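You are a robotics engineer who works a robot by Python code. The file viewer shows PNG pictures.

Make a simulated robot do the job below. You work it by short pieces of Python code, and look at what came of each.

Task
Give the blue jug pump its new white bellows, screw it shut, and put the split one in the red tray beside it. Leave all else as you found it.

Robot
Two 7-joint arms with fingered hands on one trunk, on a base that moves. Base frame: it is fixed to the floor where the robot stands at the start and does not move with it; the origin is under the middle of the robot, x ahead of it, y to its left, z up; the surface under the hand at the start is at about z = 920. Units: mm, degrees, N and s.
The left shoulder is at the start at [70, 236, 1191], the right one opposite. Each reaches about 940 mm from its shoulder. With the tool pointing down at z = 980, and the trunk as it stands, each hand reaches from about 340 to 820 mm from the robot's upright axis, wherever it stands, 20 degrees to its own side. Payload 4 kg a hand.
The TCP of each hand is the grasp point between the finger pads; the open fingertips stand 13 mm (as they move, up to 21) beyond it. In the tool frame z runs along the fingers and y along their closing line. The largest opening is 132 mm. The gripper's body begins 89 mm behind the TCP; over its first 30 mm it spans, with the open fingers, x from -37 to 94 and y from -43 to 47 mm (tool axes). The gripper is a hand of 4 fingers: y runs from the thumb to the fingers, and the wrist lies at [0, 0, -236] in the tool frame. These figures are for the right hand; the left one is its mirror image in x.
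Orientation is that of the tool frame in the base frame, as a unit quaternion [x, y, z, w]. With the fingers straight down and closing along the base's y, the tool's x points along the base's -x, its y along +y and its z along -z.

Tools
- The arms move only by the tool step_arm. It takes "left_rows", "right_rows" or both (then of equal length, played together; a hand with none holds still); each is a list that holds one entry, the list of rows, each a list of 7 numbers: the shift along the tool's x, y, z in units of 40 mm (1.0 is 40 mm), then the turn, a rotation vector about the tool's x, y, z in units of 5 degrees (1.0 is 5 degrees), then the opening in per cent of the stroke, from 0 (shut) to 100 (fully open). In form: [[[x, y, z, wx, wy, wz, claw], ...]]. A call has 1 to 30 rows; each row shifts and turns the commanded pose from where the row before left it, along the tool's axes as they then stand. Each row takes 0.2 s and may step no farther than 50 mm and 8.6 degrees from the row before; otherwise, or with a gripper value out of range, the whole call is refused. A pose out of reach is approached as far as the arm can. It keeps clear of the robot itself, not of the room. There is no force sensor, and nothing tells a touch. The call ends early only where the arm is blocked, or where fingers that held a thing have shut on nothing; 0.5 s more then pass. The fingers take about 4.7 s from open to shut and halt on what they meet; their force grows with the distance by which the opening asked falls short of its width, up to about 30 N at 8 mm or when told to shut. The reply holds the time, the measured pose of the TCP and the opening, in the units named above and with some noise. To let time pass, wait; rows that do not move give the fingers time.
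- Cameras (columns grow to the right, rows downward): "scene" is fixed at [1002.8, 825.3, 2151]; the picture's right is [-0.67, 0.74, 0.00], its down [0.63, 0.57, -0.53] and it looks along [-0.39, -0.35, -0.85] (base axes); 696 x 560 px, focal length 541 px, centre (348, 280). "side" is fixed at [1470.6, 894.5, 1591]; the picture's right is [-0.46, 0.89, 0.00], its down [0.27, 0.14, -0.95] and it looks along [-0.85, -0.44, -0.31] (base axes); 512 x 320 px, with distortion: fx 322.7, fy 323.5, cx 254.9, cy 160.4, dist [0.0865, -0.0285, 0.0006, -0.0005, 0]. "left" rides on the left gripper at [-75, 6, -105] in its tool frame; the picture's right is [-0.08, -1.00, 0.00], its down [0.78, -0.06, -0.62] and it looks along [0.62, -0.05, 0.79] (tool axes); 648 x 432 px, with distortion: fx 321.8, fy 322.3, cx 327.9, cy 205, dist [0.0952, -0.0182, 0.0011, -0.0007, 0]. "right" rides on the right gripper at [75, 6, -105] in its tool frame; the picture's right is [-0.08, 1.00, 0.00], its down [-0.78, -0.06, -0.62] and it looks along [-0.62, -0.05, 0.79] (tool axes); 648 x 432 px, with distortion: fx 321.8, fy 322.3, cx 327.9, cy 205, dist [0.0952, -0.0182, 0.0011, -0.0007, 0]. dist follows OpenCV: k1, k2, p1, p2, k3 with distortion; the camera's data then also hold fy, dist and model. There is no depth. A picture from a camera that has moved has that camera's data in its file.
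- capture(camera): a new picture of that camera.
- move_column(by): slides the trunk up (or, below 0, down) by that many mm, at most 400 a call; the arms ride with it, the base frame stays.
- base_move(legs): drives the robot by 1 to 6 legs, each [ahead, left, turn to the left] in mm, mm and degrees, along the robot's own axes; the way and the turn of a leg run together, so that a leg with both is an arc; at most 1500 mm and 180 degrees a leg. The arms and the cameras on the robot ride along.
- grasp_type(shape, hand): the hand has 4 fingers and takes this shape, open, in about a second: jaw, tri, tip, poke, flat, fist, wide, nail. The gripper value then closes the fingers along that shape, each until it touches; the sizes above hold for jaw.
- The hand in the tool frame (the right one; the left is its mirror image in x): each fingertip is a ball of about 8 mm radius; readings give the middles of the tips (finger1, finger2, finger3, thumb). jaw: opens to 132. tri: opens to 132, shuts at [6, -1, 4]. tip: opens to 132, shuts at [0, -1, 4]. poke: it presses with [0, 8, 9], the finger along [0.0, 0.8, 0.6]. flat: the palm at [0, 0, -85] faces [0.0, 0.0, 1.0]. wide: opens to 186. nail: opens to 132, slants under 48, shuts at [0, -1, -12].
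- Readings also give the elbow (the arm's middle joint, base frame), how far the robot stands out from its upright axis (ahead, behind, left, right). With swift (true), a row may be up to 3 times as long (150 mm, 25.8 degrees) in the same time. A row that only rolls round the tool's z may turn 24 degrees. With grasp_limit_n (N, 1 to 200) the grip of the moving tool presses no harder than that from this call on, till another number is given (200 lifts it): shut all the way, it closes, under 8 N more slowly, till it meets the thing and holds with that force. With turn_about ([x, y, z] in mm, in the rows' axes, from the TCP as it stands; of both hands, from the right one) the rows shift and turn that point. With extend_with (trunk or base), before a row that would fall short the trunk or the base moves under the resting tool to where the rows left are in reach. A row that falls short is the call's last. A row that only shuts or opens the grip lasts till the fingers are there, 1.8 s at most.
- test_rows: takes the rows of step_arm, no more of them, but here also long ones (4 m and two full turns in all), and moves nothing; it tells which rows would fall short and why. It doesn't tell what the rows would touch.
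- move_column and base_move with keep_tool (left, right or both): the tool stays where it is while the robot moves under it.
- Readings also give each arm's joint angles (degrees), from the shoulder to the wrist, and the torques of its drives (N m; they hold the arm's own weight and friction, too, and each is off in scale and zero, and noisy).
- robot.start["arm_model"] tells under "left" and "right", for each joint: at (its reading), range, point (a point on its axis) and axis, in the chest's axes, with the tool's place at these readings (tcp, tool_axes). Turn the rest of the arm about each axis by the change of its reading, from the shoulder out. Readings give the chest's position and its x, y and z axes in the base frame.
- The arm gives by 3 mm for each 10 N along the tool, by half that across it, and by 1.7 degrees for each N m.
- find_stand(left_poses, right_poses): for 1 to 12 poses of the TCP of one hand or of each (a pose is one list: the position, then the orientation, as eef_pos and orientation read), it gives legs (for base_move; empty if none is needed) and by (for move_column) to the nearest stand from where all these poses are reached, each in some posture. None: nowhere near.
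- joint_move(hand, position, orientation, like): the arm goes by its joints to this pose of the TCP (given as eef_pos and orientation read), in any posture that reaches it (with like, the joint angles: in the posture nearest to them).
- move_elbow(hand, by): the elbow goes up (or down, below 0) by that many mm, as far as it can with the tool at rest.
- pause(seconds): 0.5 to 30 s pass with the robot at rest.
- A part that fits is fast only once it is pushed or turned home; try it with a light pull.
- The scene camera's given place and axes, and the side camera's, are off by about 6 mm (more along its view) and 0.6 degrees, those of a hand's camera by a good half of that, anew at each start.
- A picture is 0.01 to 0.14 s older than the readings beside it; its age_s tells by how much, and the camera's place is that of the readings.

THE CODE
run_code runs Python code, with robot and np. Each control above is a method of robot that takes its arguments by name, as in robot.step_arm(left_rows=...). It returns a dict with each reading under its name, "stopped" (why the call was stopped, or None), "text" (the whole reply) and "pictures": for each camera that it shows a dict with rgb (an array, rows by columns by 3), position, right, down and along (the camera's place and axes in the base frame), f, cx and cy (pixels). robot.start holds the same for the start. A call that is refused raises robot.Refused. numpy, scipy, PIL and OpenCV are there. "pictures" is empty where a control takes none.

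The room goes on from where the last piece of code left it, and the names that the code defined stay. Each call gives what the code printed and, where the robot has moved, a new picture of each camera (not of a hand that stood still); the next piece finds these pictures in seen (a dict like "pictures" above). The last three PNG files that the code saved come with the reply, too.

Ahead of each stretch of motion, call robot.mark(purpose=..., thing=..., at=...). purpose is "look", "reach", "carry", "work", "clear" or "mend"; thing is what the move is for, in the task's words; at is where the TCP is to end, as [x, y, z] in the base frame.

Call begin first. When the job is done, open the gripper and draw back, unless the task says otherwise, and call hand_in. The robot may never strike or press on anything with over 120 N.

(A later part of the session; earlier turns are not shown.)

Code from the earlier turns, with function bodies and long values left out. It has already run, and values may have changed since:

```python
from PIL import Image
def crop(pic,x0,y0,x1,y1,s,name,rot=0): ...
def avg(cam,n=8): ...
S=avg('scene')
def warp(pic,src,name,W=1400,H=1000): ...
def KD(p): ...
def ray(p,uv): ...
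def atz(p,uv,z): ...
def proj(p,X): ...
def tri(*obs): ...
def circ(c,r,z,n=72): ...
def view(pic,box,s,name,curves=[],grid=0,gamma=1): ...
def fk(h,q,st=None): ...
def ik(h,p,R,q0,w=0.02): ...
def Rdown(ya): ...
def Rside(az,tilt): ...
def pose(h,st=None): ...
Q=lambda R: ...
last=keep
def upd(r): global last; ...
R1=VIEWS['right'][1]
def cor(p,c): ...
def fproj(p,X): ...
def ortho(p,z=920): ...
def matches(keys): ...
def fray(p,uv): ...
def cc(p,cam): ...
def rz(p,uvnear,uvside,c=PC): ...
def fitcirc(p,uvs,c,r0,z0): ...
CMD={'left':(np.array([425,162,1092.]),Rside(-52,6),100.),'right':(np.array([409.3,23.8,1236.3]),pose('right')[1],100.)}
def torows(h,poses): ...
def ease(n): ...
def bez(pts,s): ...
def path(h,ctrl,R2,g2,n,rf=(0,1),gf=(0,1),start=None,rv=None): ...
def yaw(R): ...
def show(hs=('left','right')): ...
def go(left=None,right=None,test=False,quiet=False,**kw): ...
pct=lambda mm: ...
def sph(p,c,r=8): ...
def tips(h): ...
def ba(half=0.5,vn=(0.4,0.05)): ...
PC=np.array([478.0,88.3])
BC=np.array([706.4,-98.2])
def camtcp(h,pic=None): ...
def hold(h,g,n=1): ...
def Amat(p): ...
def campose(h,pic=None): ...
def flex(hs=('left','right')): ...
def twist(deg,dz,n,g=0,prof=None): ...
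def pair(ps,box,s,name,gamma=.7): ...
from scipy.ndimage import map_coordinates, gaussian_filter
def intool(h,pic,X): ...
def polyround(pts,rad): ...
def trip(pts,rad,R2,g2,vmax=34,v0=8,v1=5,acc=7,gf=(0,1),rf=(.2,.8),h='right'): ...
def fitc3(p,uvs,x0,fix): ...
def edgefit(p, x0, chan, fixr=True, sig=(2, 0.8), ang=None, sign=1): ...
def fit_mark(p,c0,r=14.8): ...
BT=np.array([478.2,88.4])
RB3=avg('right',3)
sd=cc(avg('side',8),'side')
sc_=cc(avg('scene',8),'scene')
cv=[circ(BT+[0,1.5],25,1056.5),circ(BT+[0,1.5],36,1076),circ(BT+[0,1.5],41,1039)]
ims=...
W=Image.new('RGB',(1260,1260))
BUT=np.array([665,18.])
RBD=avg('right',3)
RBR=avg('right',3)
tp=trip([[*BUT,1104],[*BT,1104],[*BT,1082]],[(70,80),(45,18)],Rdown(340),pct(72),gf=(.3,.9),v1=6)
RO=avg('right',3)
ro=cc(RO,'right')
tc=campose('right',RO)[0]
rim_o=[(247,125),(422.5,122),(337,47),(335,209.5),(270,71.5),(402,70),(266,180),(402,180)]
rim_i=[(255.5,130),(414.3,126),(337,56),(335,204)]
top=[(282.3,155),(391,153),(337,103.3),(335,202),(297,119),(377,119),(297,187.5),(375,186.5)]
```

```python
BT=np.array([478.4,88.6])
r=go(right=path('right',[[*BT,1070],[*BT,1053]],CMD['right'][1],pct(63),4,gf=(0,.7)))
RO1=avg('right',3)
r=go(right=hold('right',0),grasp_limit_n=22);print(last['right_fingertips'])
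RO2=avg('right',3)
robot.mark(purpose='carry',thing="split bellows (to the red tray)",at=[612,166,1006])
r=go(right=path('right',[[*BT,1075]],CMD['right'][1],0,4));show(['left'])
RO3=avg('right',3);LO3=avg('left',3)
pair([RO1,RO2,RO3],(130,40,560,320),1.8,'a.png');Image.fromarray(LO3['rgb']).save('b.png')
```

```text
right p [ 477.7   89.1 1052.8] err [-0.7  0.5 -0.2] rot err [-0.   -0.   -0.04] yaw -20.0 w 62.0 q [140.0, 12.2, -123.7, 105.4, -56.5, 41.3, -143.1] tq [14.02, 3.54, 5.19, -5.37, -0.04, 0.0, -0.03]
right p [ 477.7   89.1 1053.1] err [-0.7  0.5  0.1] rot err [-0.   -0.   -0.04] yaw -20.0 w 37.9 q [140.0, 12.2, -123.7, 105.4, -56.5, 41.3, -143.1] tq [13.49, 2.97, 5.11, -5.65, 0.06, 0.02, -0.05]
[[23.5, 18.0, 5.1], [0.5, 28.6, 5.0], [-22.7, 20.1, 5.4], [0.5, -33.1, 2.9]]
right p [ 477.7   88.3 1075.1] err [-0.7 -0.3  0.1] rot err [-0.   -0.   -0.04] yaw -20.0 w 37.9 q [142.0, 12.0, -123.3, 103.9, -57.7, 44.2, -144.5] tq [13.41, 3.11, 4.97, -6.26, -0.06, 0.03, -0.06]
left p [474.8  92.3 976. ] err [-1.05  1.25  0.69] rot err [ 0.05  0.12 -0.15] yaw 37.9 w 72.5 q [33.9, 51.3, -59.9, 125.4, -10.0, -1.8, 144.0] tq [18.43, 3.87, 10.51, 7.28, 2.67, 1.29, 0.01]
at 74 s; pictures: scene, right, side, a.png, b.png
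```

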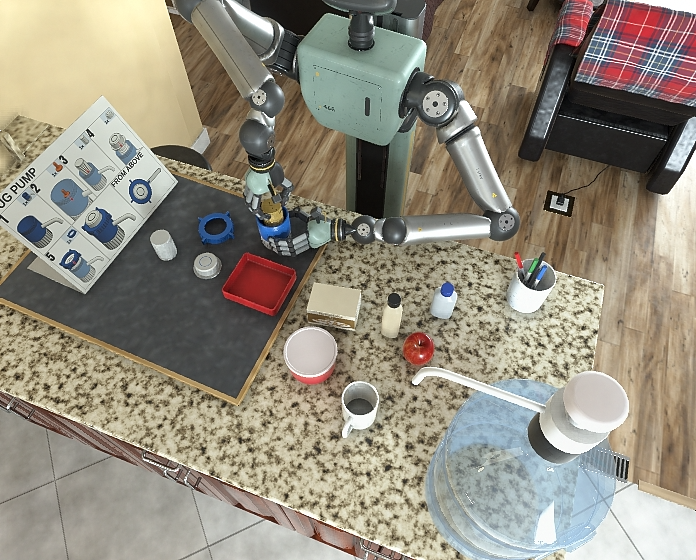

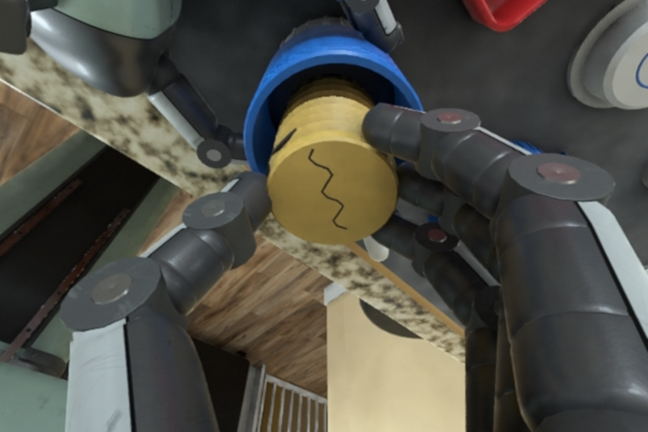

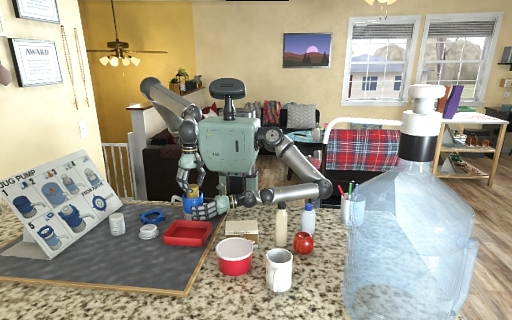

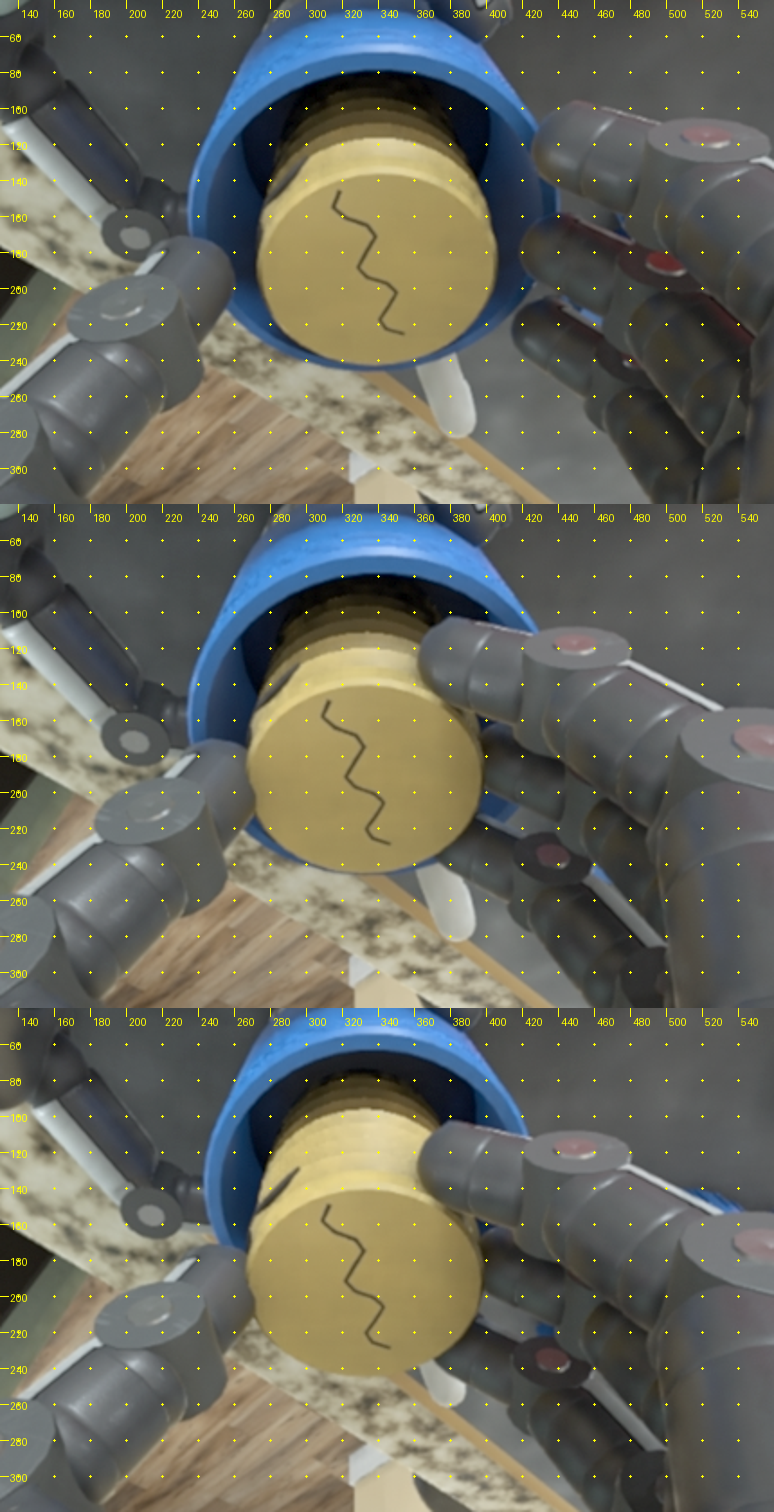

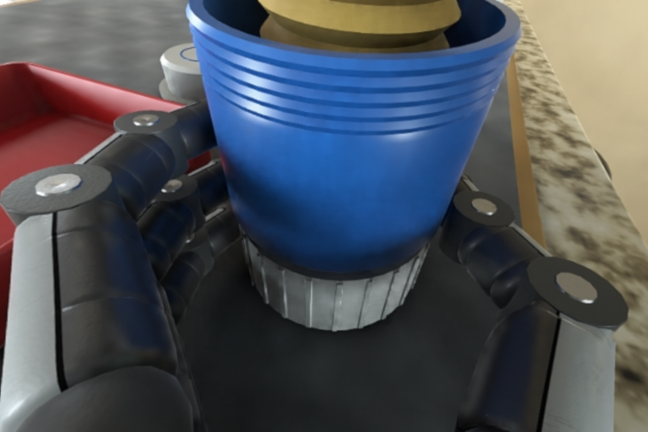

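```python
r1=cc(R1,'right');s_=cc(S,'scene')
cs=[atz(s_,uv,963) for uv in [(246.5,252),(296,271),(274.5,311),(222,290.5)]];print(np.array(cs),np.mean(cs,0))
print([atz(r1,uv,963) for uv in [(456,157),(448,239),(351,247)]])
TR=np.array([611,165.])
tp=trip([[*BT,1140],[*TR,1140],[*TR,1006.5]],[(18,45),(65,60)],Rdown(315),0)
for a,b,c in tp: print(a,round(np.linalg.norm(a[:2]-PC)),round(yaw(b)))
go(right=tp,test=True)
```

```text
[[573.91  80.35 963.  ]
 [529.28 219.45 963.  ]
 [647.78 262.14 963.  ]
 [695.08 121.22 963.  ]] [611.51 170.79 963.  ]
[array([515.5 , 213.93, 963.  ]), array([655.2 , 265.25, 963.  ]), array([702.36, 119.69, 963.  ])]
[ 478.4    88.6  1086.05] 0 -20
[ 478.4    88.6  1103.43] 0 -20
[ 479.3    89.12 1127.01] 2 -21
[ 501.95  102.17 1139.1 ] 28 -24
[ 529.96  118.31 1140.  ] 60 -27
[ 557.99  134.46 1139.9 ] 92 -30
[ 585.31  150.2  1133.64] 124 -32
[ 605.27  161.7  1112.13] 147 -35
[ 610.89  164.94 1084.24] 153 -38
[ 611.    165.   1059.82] 154 -41
[ 611.    165.   1039.84] 154 -44
[ 611.    165.   1024.29] 154 -45
[ 611.    165.   1013.18] 154 -45
[ 611.   165.  1006.5] 154 -45
every row is in reach
right fingertips at the last pose, as now bent (base frame): [[639.0, 169.0, 1002.0], [631.0, 145.0, 1002.0], [608.0, 135.0, 1002.0], [587.0, 189.0, 1004.0]]
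at 74 s; pictures: scene, side
```

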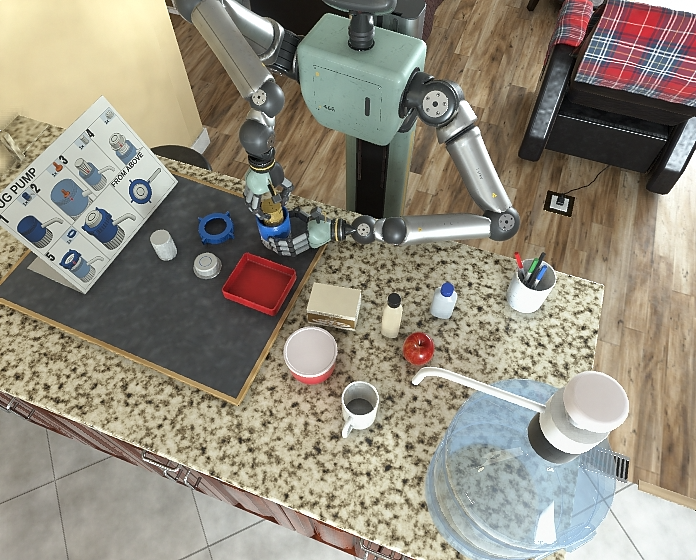

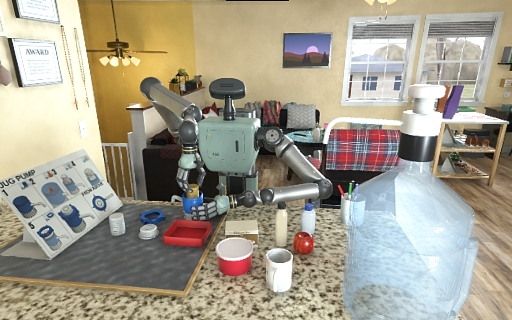

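```python
r=go(right=tp);flex(['right'])
RT=avg('right',3);LT=avg('left',3);ST=avg('scene',8)
Image.fromarray(LT['rgb']).save('a.png')
view(ST,(245,190,305,250),14,'b.png',gamma=.55)
```

```text
right p [ 610.6  167.3 1007. ] err [-0.4  2.3  0.5] rot err [ 0.04 -0.11  0.18] yaw -44.8 w 37.9 q [123.4, -6.3, -134.5, 63.8, -59.5, 49.9, -138.5] tq [18.16, 5.35, 3.67, -6.25, 0.12, -0.09, -0.04]
  cam right [ 610.64  168.15 1006.27] minus cmd [-0.36  3.15 -0.23] rot [ 0.17 -0.08  0.07]
at 77 s; pictures: scene, right, side, a.png, b.png
```

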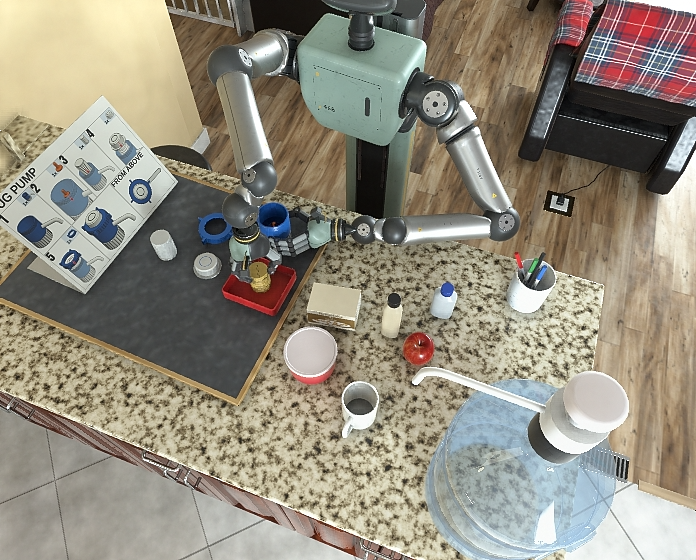

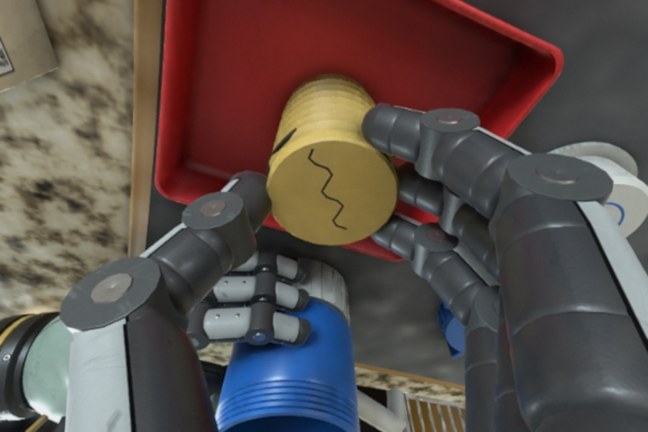

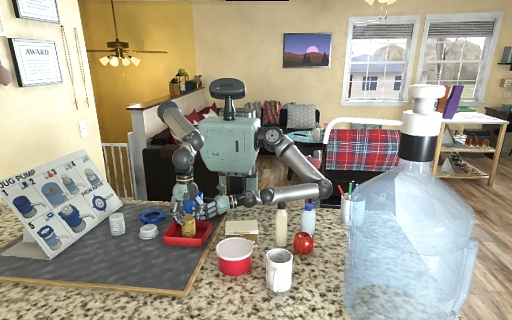

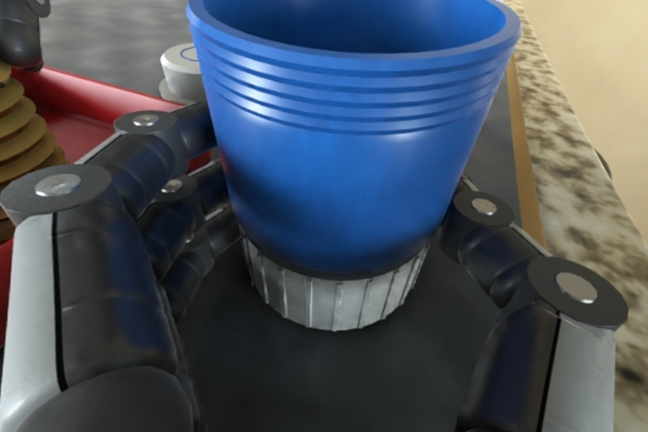

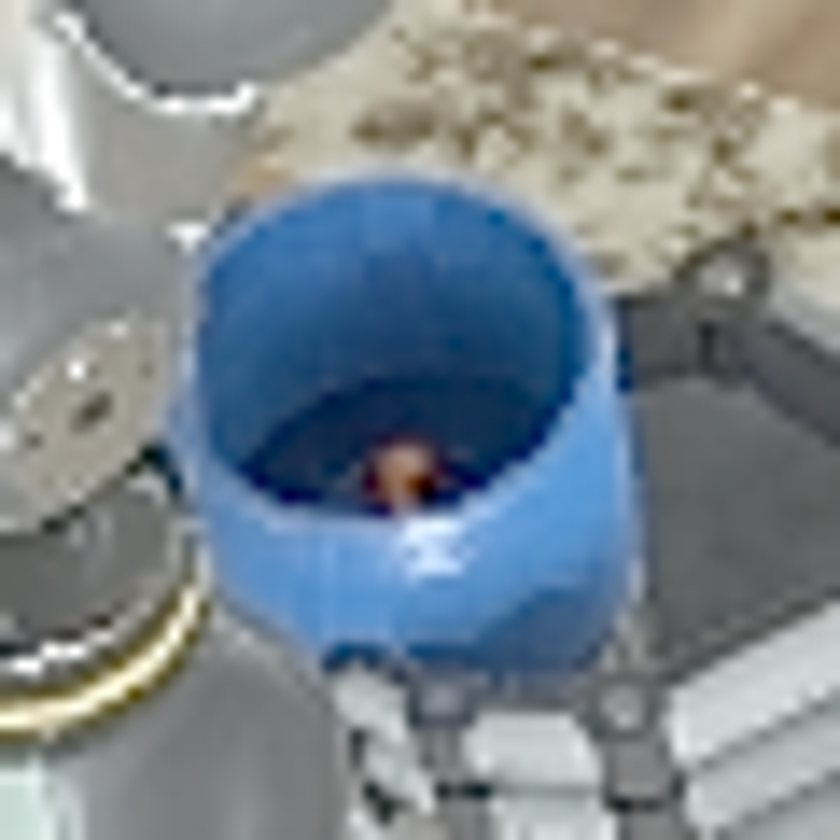

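```python
robot.mark(purpose='clear',thing="split bellows",at=[*TR,1006.5])
r=go(right=hold('right',pct(68)))
RTR=avg('right',3)
robot.mark(purpose='reach',thing="new white bellows",at=[*BC,1002])
tp=trip([[*TR,1055],[*BC,1055],[*BC,1028]],[(26,40),(50,22)],Rdown(300),pct(72),gf=(.3,.9),v1=6,vmax=38)
r=go(right=tp);flex(['right'])
RN=avg('right',3)
pair([RT,RTR],(130,20,560,320),2,'a.png')
view(RN,(230,20,450,240),5,'b.png',grid=10)
```

```text
right p [ 610.5  167.4 1007.5] err [-0.5  2.4  1. ] rot err [ 0.19 -0.17  0.28] yaw -44.7 w 69.8 q [123.4, -6.3, -134.4, 63.8, -59.4, 49.9, -138.5] tq [18.05, 4.71, 3.41, -6.24, 0.01, 0.01, -0.04]
right p [ 706.8  -96.5 1027.4] err [ 0.4  1.7 -0.6] rot err [ 0.22  0.06 -0.2 ] yaw -60.2 w 70.7 q [127.7, 19.9, -144.6, 68.5, -65.8, 46.7, -152.4] tq [18.26, -3.35, 4.3, -6.35, 0.08, -0.1, -0.01]
  cam right [ 707.5   -96.4  1026.96] minus cmd [ 1.1   1.8  -1.04] rot [ 0.12  0.19 -0.16]
at 82 s; pictures: scene, right, side, a.png, b.png
```

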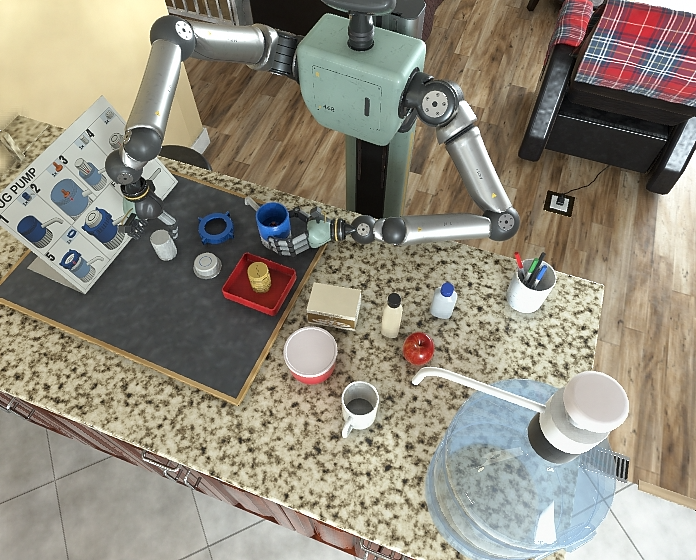

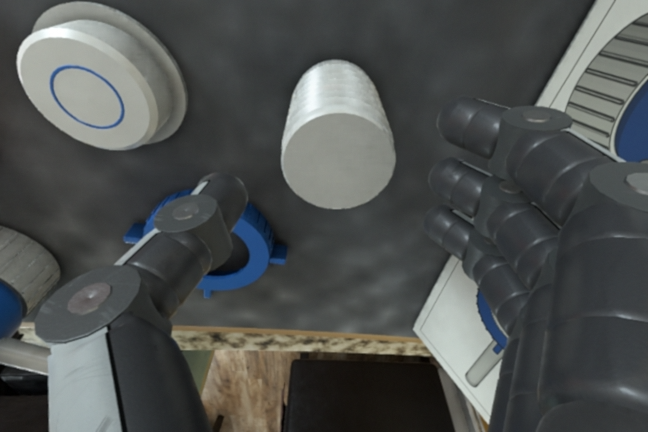

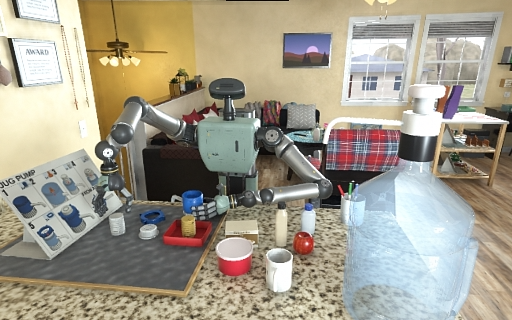

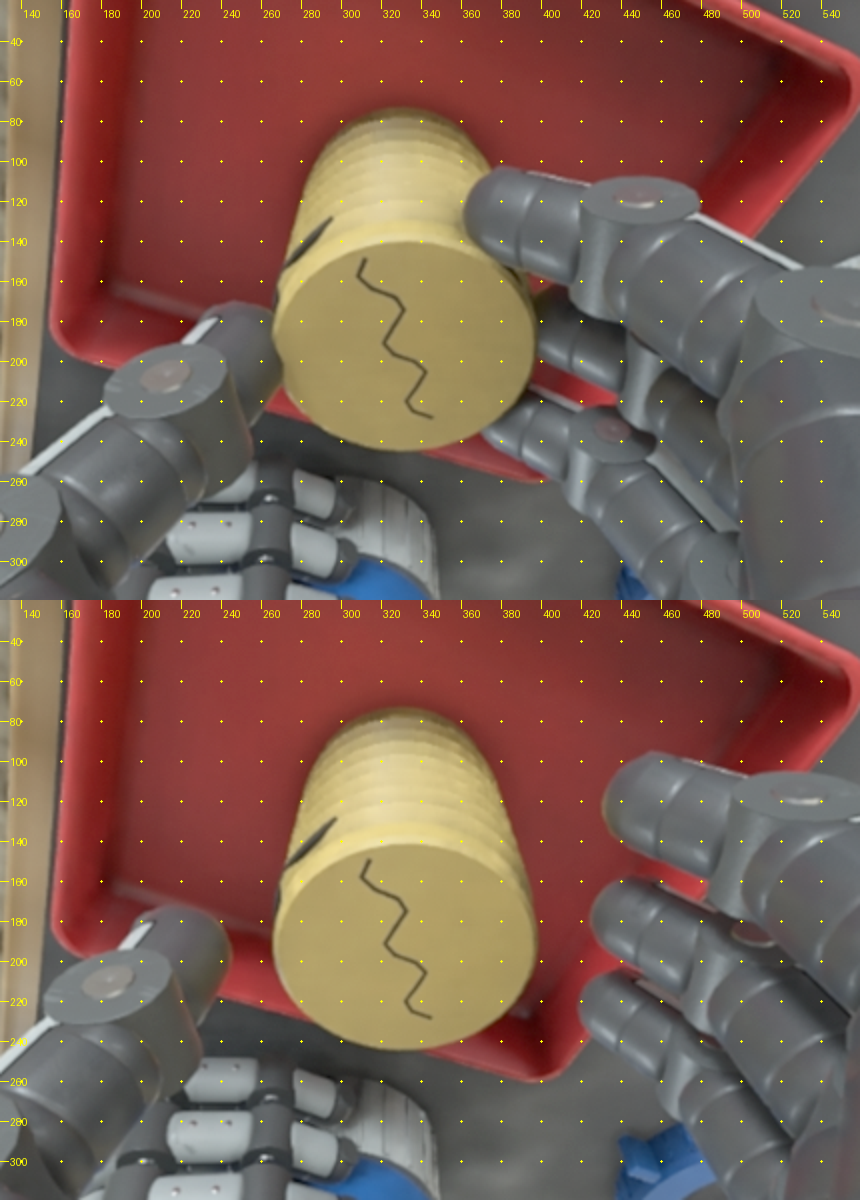

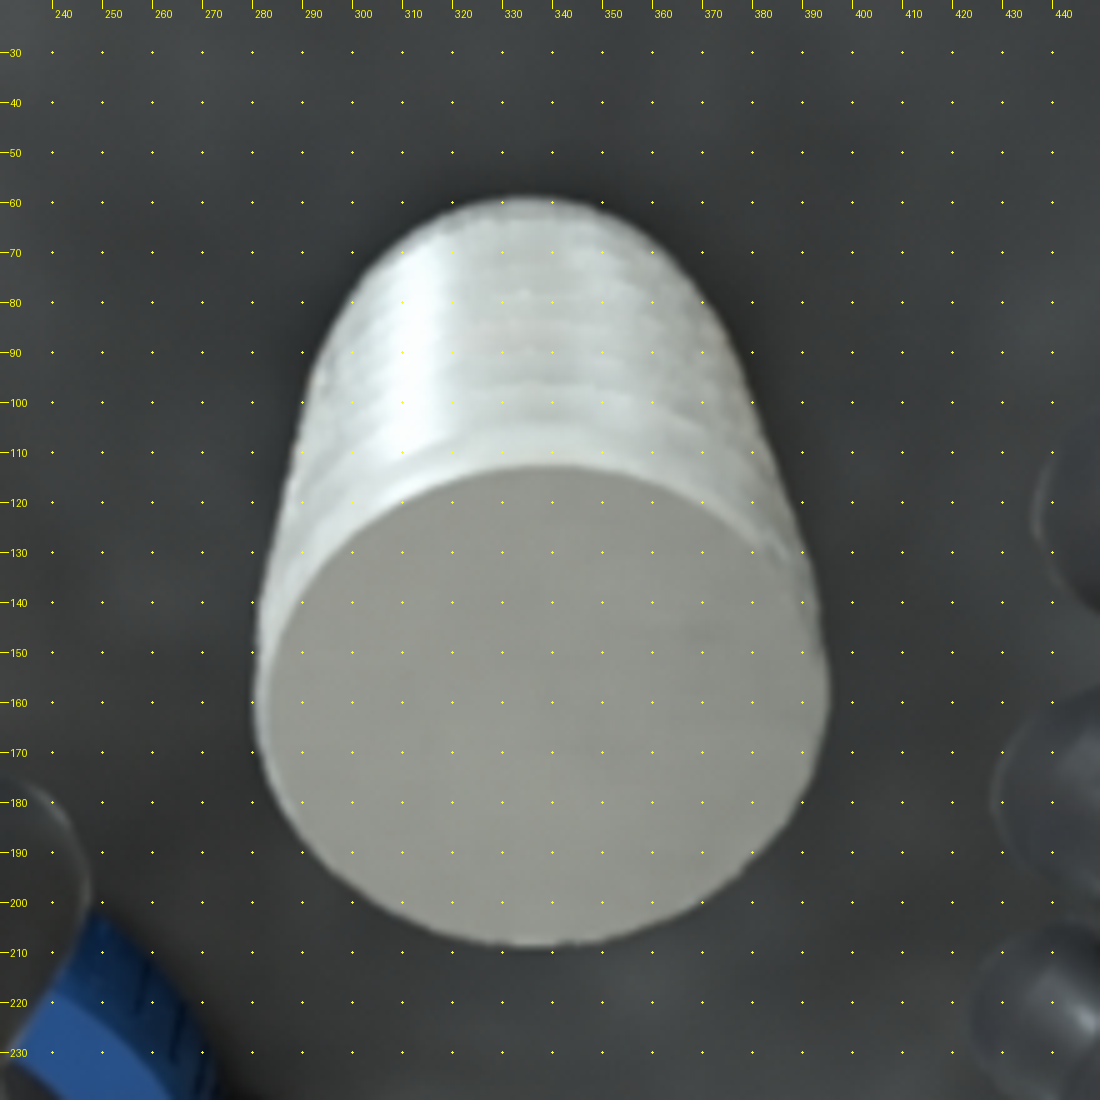

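```python
def topfit(pic,uvs,z0,r_=24.15):
    p=cc(pic,'right');tc=campose('right',pic)[0]
    x,e=fitc3(p,uvs,[tc[0],tc[1],z0,r_],[3]);return x[:3],intool('right',pic,x[:3]),round(e,2)
print('RO',topfit(RO,top,1055))
print('RO1',topfit(RO1,[(275,188),(405.5,186),(340,136),(337,242.5)],1055))
print('RT',topfit(RT,[(268,192),(397,190),(333,139.5),(330,244.5)],1007))
nt=[(283,164),(394.3,161),(339,112.5),(336,208.5),(300,127),(378,127),(300,196.3),(374,196.3)]
print('RN',topfit(RN,nt,1003))
rn=cc(RN,'right');X=topfit(RN,nt,1003)[0]
print('button',fit_mark(rn,atz(rn,(87,97),959)))
view(rn,(230,20,450,240),5,'b.png',curves=[circ(X,24.15,X[2]),circ(X,24.5,X[2]-70),circ(X,24.5,X[2]-72)])
```

```text
RO (array([ 478.77,   91.52, 1054.23]), array([ 1.1 ,  0.4 , 27.42]), np.float64(0.39))
RO1 (array([ 478.5 ,   91.36, 1055.07]), array([ 1.27,  0.94, -1.04]), np.float64(0.09))
RT (array([ 609.21,  169.49, 1006.78]), array([-0.07, -1.96, -0.51]), np.float64(0.09))
RN (array([ 706.74,  -97.85, 1002.25]), array([-1.34,  0.97, 24.71]), np.float64(0.3))
button [666.14  18.42 960.72]
at 82 s; pictures: b.png
```

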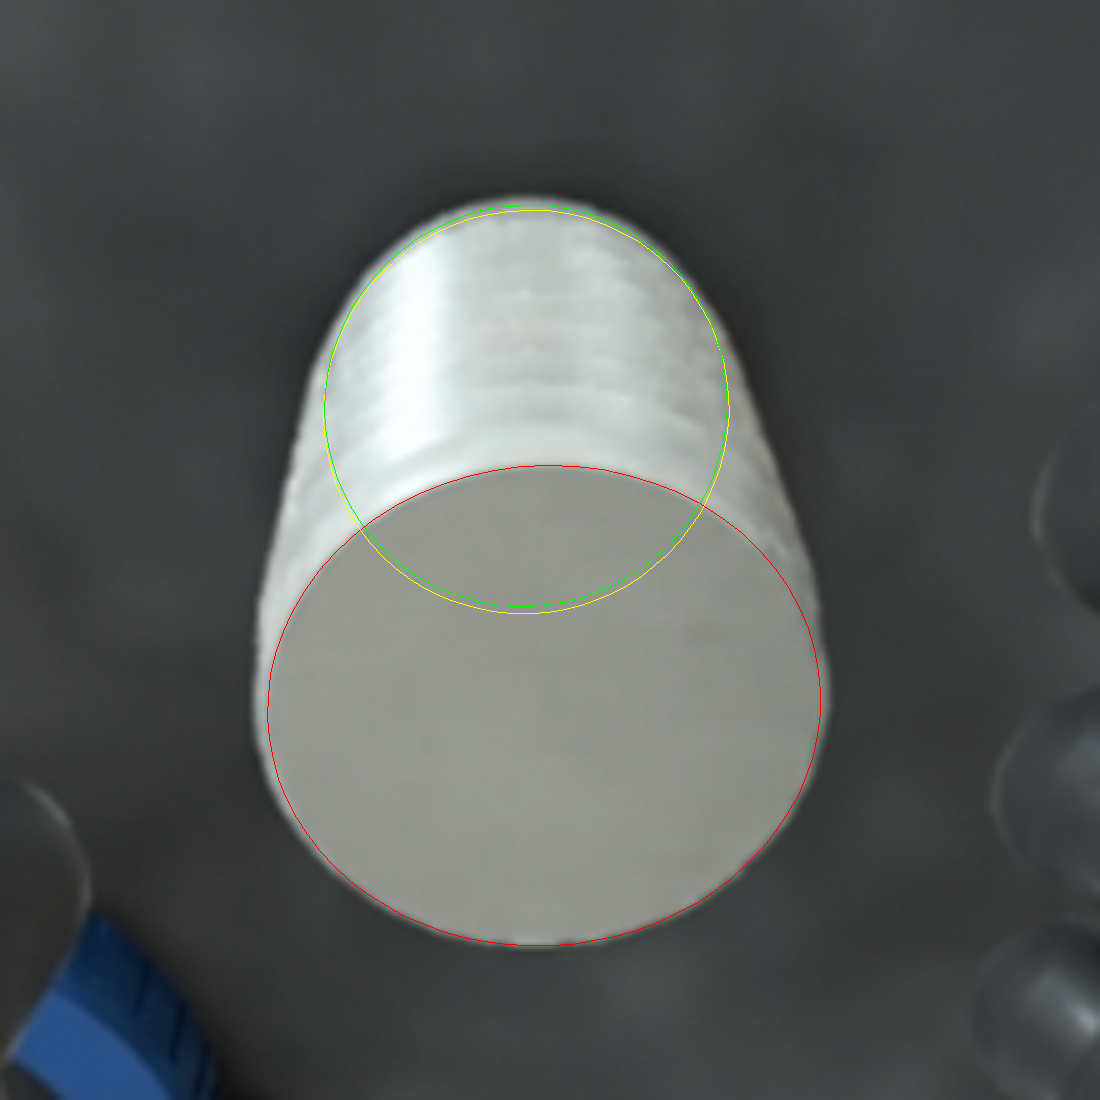

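```python
p,R,g=CMD['right'];G=p+R@[-1.3,2.0,25.0];print(G)
r=go(right=path('right',[G+[0,0,12],G],R,pct(63),4,gf=(0,.7)))
RN1=avg('right',3)
r=go(right=hold('right',0),grasp_limit_n=20);print(last['right_fingertips'])
RN2=avg('right',3)
assert 30<last['right_width']<48
robot.mark(purpose='carry',thing="new white bellows (into the pump's body)",at=[*BT,1053])
tp=trip([[*G[:2],1142],[*BT,1142],[*BT,1124]],[(90,80),(40,16)],Rdown(320),0,v1=6)
r=go(right=tp);flex(['right'])
RN3=avg('right',4);LN3=avg('left',3)
pair([RN1,RN2],(130,40,560,320),2,'a.png')
view(RN3,(230,0,450,260),4.5,'b.png',grid=10,gamma=.6)
view(avg('side',6),(150,150,240,240),10,'c.png')
```

```text
[ 706.27 -100.58 1003.  ]
right p [ 706.5  -99.7 1002.8] err [ 0.23  0.88 -0.2 ] rot err [ 0.22  0.06 -0.2 ] yaw -60.2 w 62.5 q [124.8, 22.5, -140.7, 69.5, -67.3, 41.9, -152.8] tq [17.85, -2.62, 4.83, -5.46, 0.07, -0.1, -0.04]
right p [ 706.4  -99.8 1002.6] err [ 0.13  0.78 -0.4 ] rot err [ 0.22  0.06 -0.2 ] yaw -60.2 w 38.8 q [124.7, 22.5, -140.7, 69.5, -67.3, 41.9, -152.8] tq [18.42, -2.6, 4.73, -5.56, 0.0, -0.03, -0.04]
[[23.3, 20.8, 5.4], [0.4, 31.0, 5.0], [-23.6, 18.2, 5.4], [0.5, -31.9, 3.4]]
right p [ 477.2   88.9 1125.7] err [-1.2  0.3  1.7] rot err [-0.  -0.  -0.2] yaw -40.2 w 37.9 q [142.9, 12.7, -117.4, 98.6, -68.9, 48.5, -131.5] tq [12.88, 3.77, 4.76, -6.39, 0.08, -0.04, -0.1]
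  cam right [ 476.81   89.23 1124.08] minus cmd [-1.59  0.63  0.08] rot [-0.    0.08 -0.14]
at 89 s; pictures: scene, right, side, a.png, b.png, c.png
```

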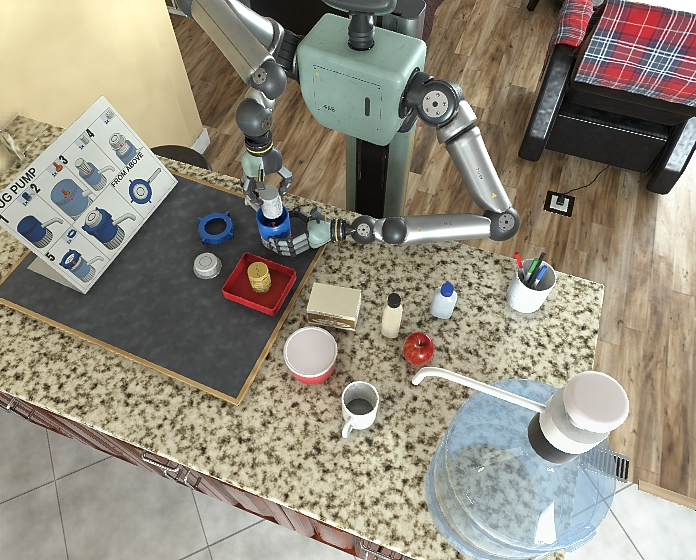

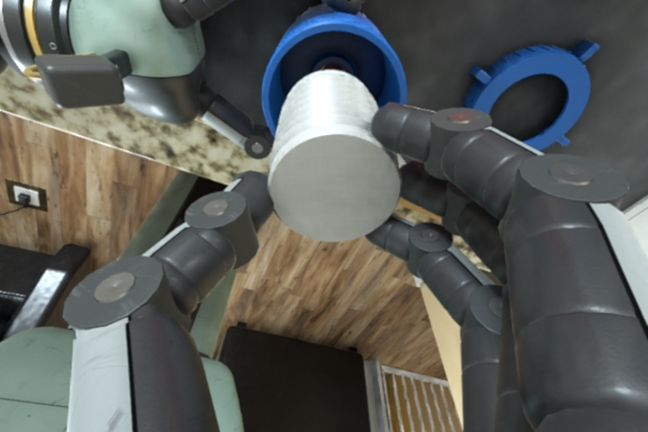

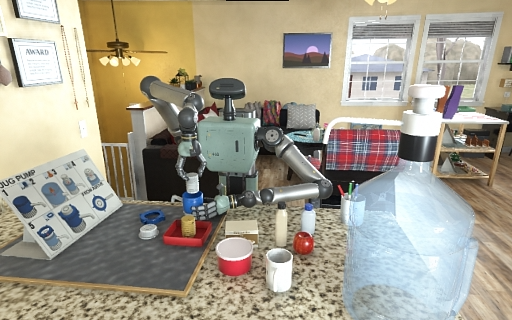

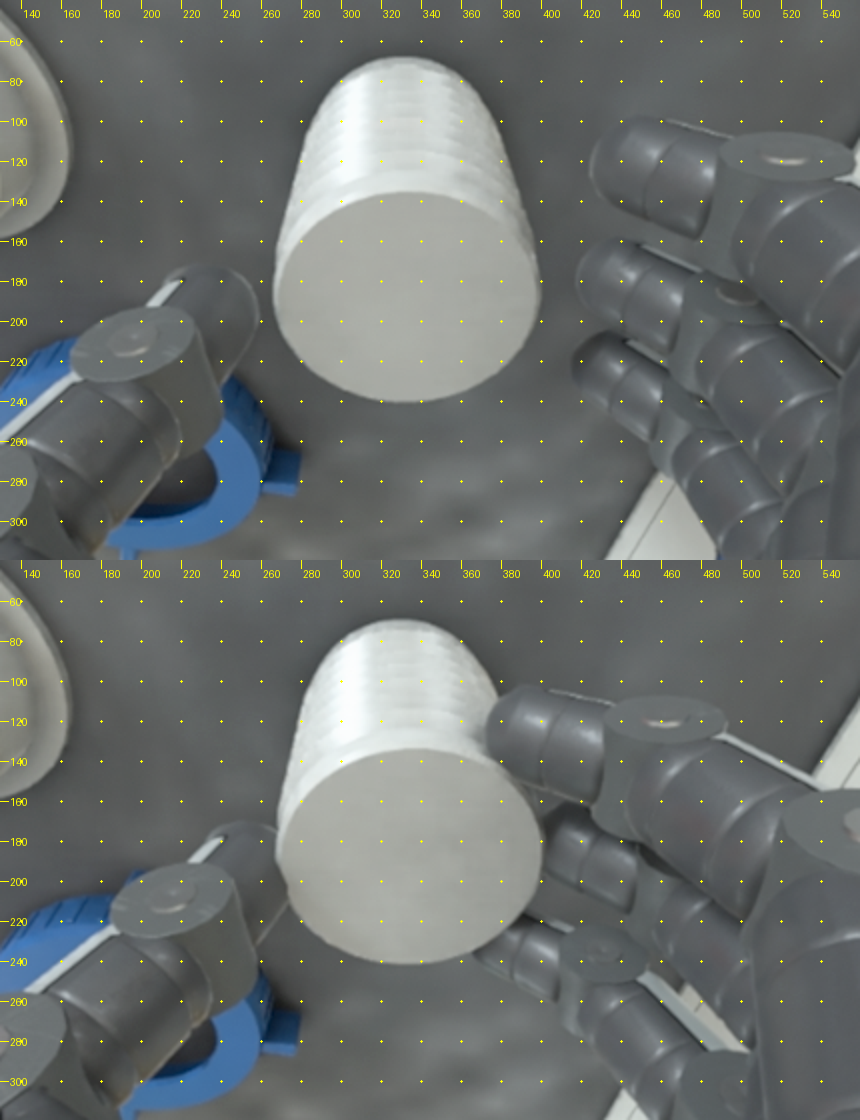

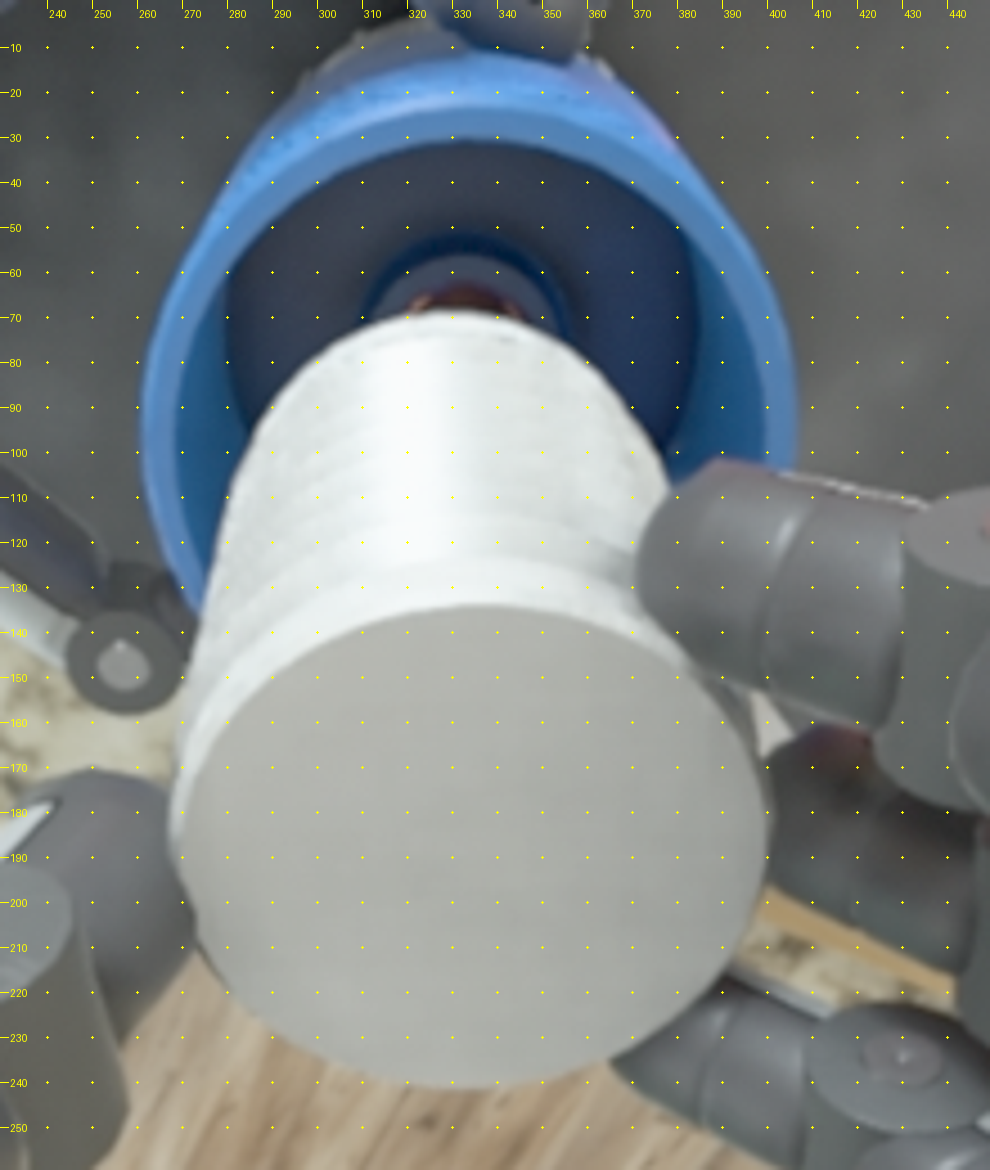

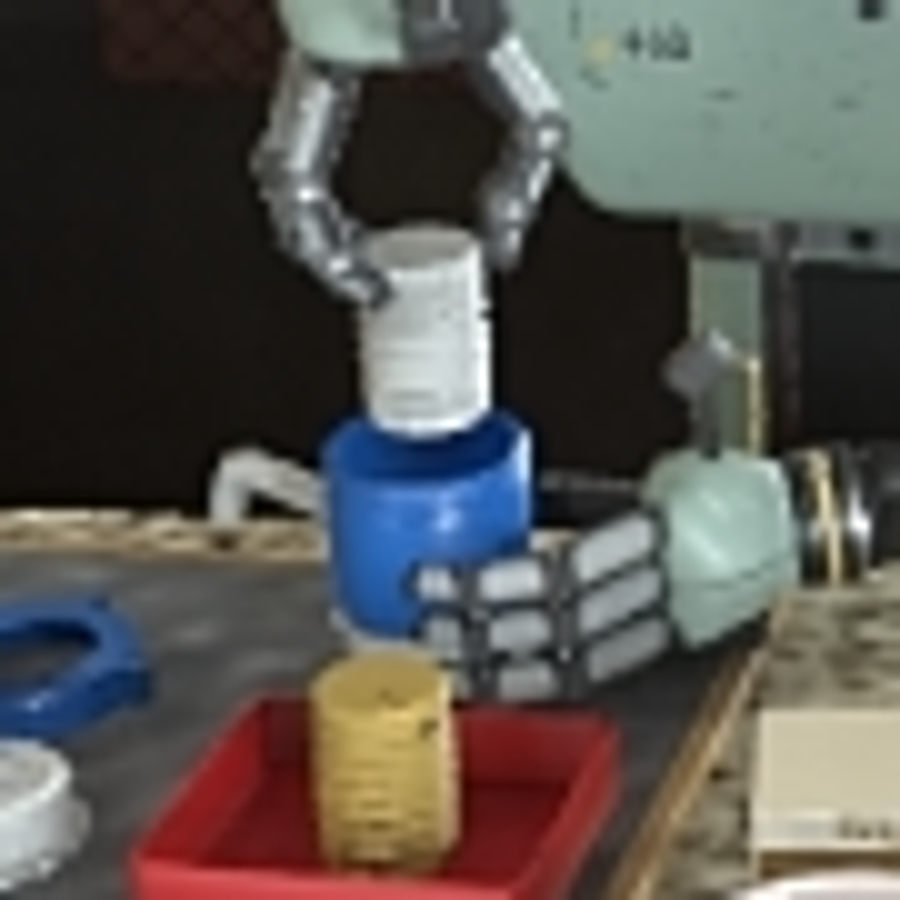

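```python
rn3=cc(RN3,'right');tc3,R3c=campose('right',RN3)
x,e=fitc3(rn3,[(260.5,97),(406.7,93),(335,23.3),(280,47.5),(387,46.5),(270,131)],[*BT,1039,41.2],[3]);print('rim',x,e,intool('right',RN3,x[:3]));RIM=x
x,e=fitc3(rn3,[(268,97),(399.7,95),(335,30),(285,52),(381,50)],[*BT,1039,37.4],[3]);print('rim in',x,e,intool('right',RN3,x[:3]))
for zb in (992,997):
    x,e=fitc3(rn3,[(332,56),(313,70),(353,73),(320,60),(345,60.5)],[*BT,zb,15],[2]);print('boss',x,e,intool('right',RN3,x[:3]))
t1=topfit(RN1,[(268.5,187),(398,185),(333.5,135),(331,240)],1003);print('RN1',t1)
print('RN3',topfit(RN3,[(269.5,190),(400,187),(336,133.7),(333,241.5)],1124))
ang=np.arange(-60,61,4.)
for n,pic,ya in(('RN1',RN1,30),('RN3',RN3,50)):
    p=cc(pic,'right');tc,Rc=campose('right',pic);a=gaussian_filter(p['rgb'].astype(float).mean(2),.6)
    pts=[]
    for u in range(298,366,4):
        col=a[55:105,u];g=np.diff(col);i=g.argmax();d=.5*(g[i-1]-g[i+1])/(g[i-1]-2*g[i]+g[i+1]);pts.append((u,55+i+.5+d))
    x,e=fitc3(p,pts,[tc[0],tc[1],tc[2]-69.5,26],[2,3]);print(n,'bottom',intool('right',pic,x[:3]),e)
view(rn3,(250,10,420,150),7,'b.png',gamma=.55,curves=[circ(RIM,41.2,RIM[2]),circ(RIM,37.4,RIM[2]),circ(RIM,37.4,RIM[2]-55),circ(RIM,15,RIM[2]-43)])
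```

```text
rim [ 478.33   90.43 1040.     41.2 ] 0.27281352867318986 [ 1.98  0.48 84.08]
rim in [ 478.93   91.   1039.48   37.4 ] 0.17409451346798477 [ 2.8   0.57 84.6 ]
boss [478.88  90.76 992.    14.47] 0.16091224836018014 [  2.63   0.75 132.08]
boss [479.89  91.91 997.    14.15] 0.15740822642014685 [  4.16   0.76 127.08]
RN1 (array([ 706.82,  -97.44, 1002.69]), array([ 1.04, -1.59,  0.86]), np.float64(0.09))
RN3 (array([ 477.41,   91.49, 1125.1 ]), array([ 2.11, -1.  , -1.02]), np.float64(0.19))
RN1 bottom [ 0.92 -1.43 69.51] 0.31508529337428826
RN3 bottom [ 0.59 -2.43 69.5 ] 0.17391153573338514
at 89 s; pictures: b.png
```

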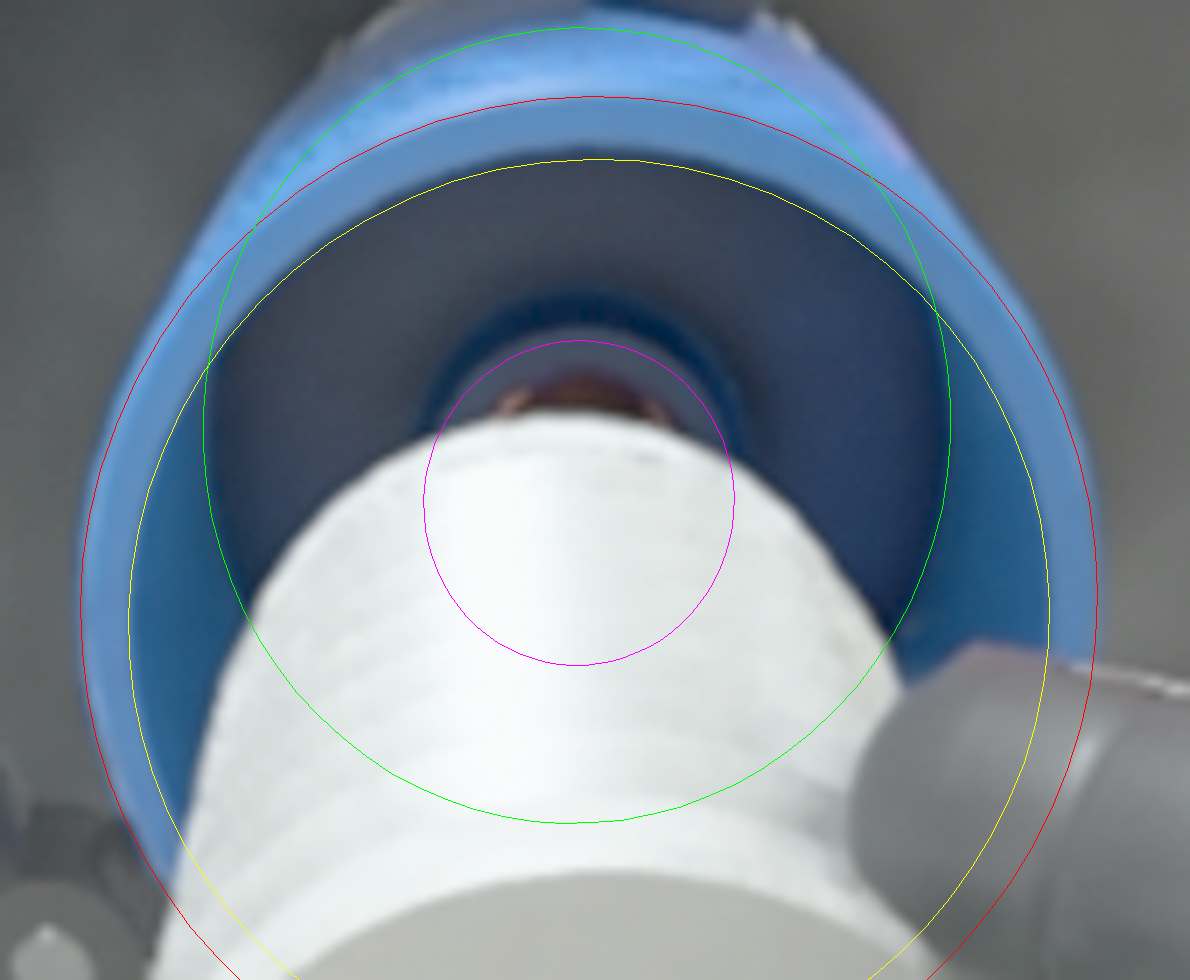

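```python
p,R,g=CMD['right'];G=p+R@[1.4,2.6,0];G[2]=1053.4;print(G)
tp=trip([G+[0,0,52],G],[(6,10)],R,0,vmax=14,v0=7,v1=4,acc=4)
r=go(right=tp);show(['left']);flex()
RN4=avg('right',4);LN4=avg('left',3)
pair([RO1,RN4],(180,20,500,270),3,'a.png');Image.fromarray(LN4['rgb']).save('b.png')
```

```text
[ 481.29   88.   1053.4 ]
right p [ 480.2   86.6 1054.4] err [-1.09 -1.4   1.  ] rot err [ 0.06  0.15 -0.2 ] yaw -40.2 w 37.9 q [135.6, 14.4, -117.9, 103.8, -64.7, 39.0, -126.6] tq [14.1, 2.22, 5.59, -5.87, 0.12, -0.08, -0.09]
left p [476.3  92.2 977.3] err [0.45 1.15 1.99] rot err [ 0.05  0.12 -0.  ] yaw 38.0 w 72.2 q [33.9, 51.3, -59.9, 125.5, -10.0, -1.8, 144.0] tq [17.96, 4.67, 10.49, 7.63, 2.56, 1.41, -0.03]
  cam left [476.36  93.11 976.16] minus cmd [0.5  2.06 0.85] rot [ 0.   -0.03 -0.23]
  cam right [ 480.91   88.26 1054.37] minus cmd [-0.38  0.25  0.97] rot [-0.01  0.06 -0.19]
at 90 s; pictures: scene, right, side, a.png, b.png
```

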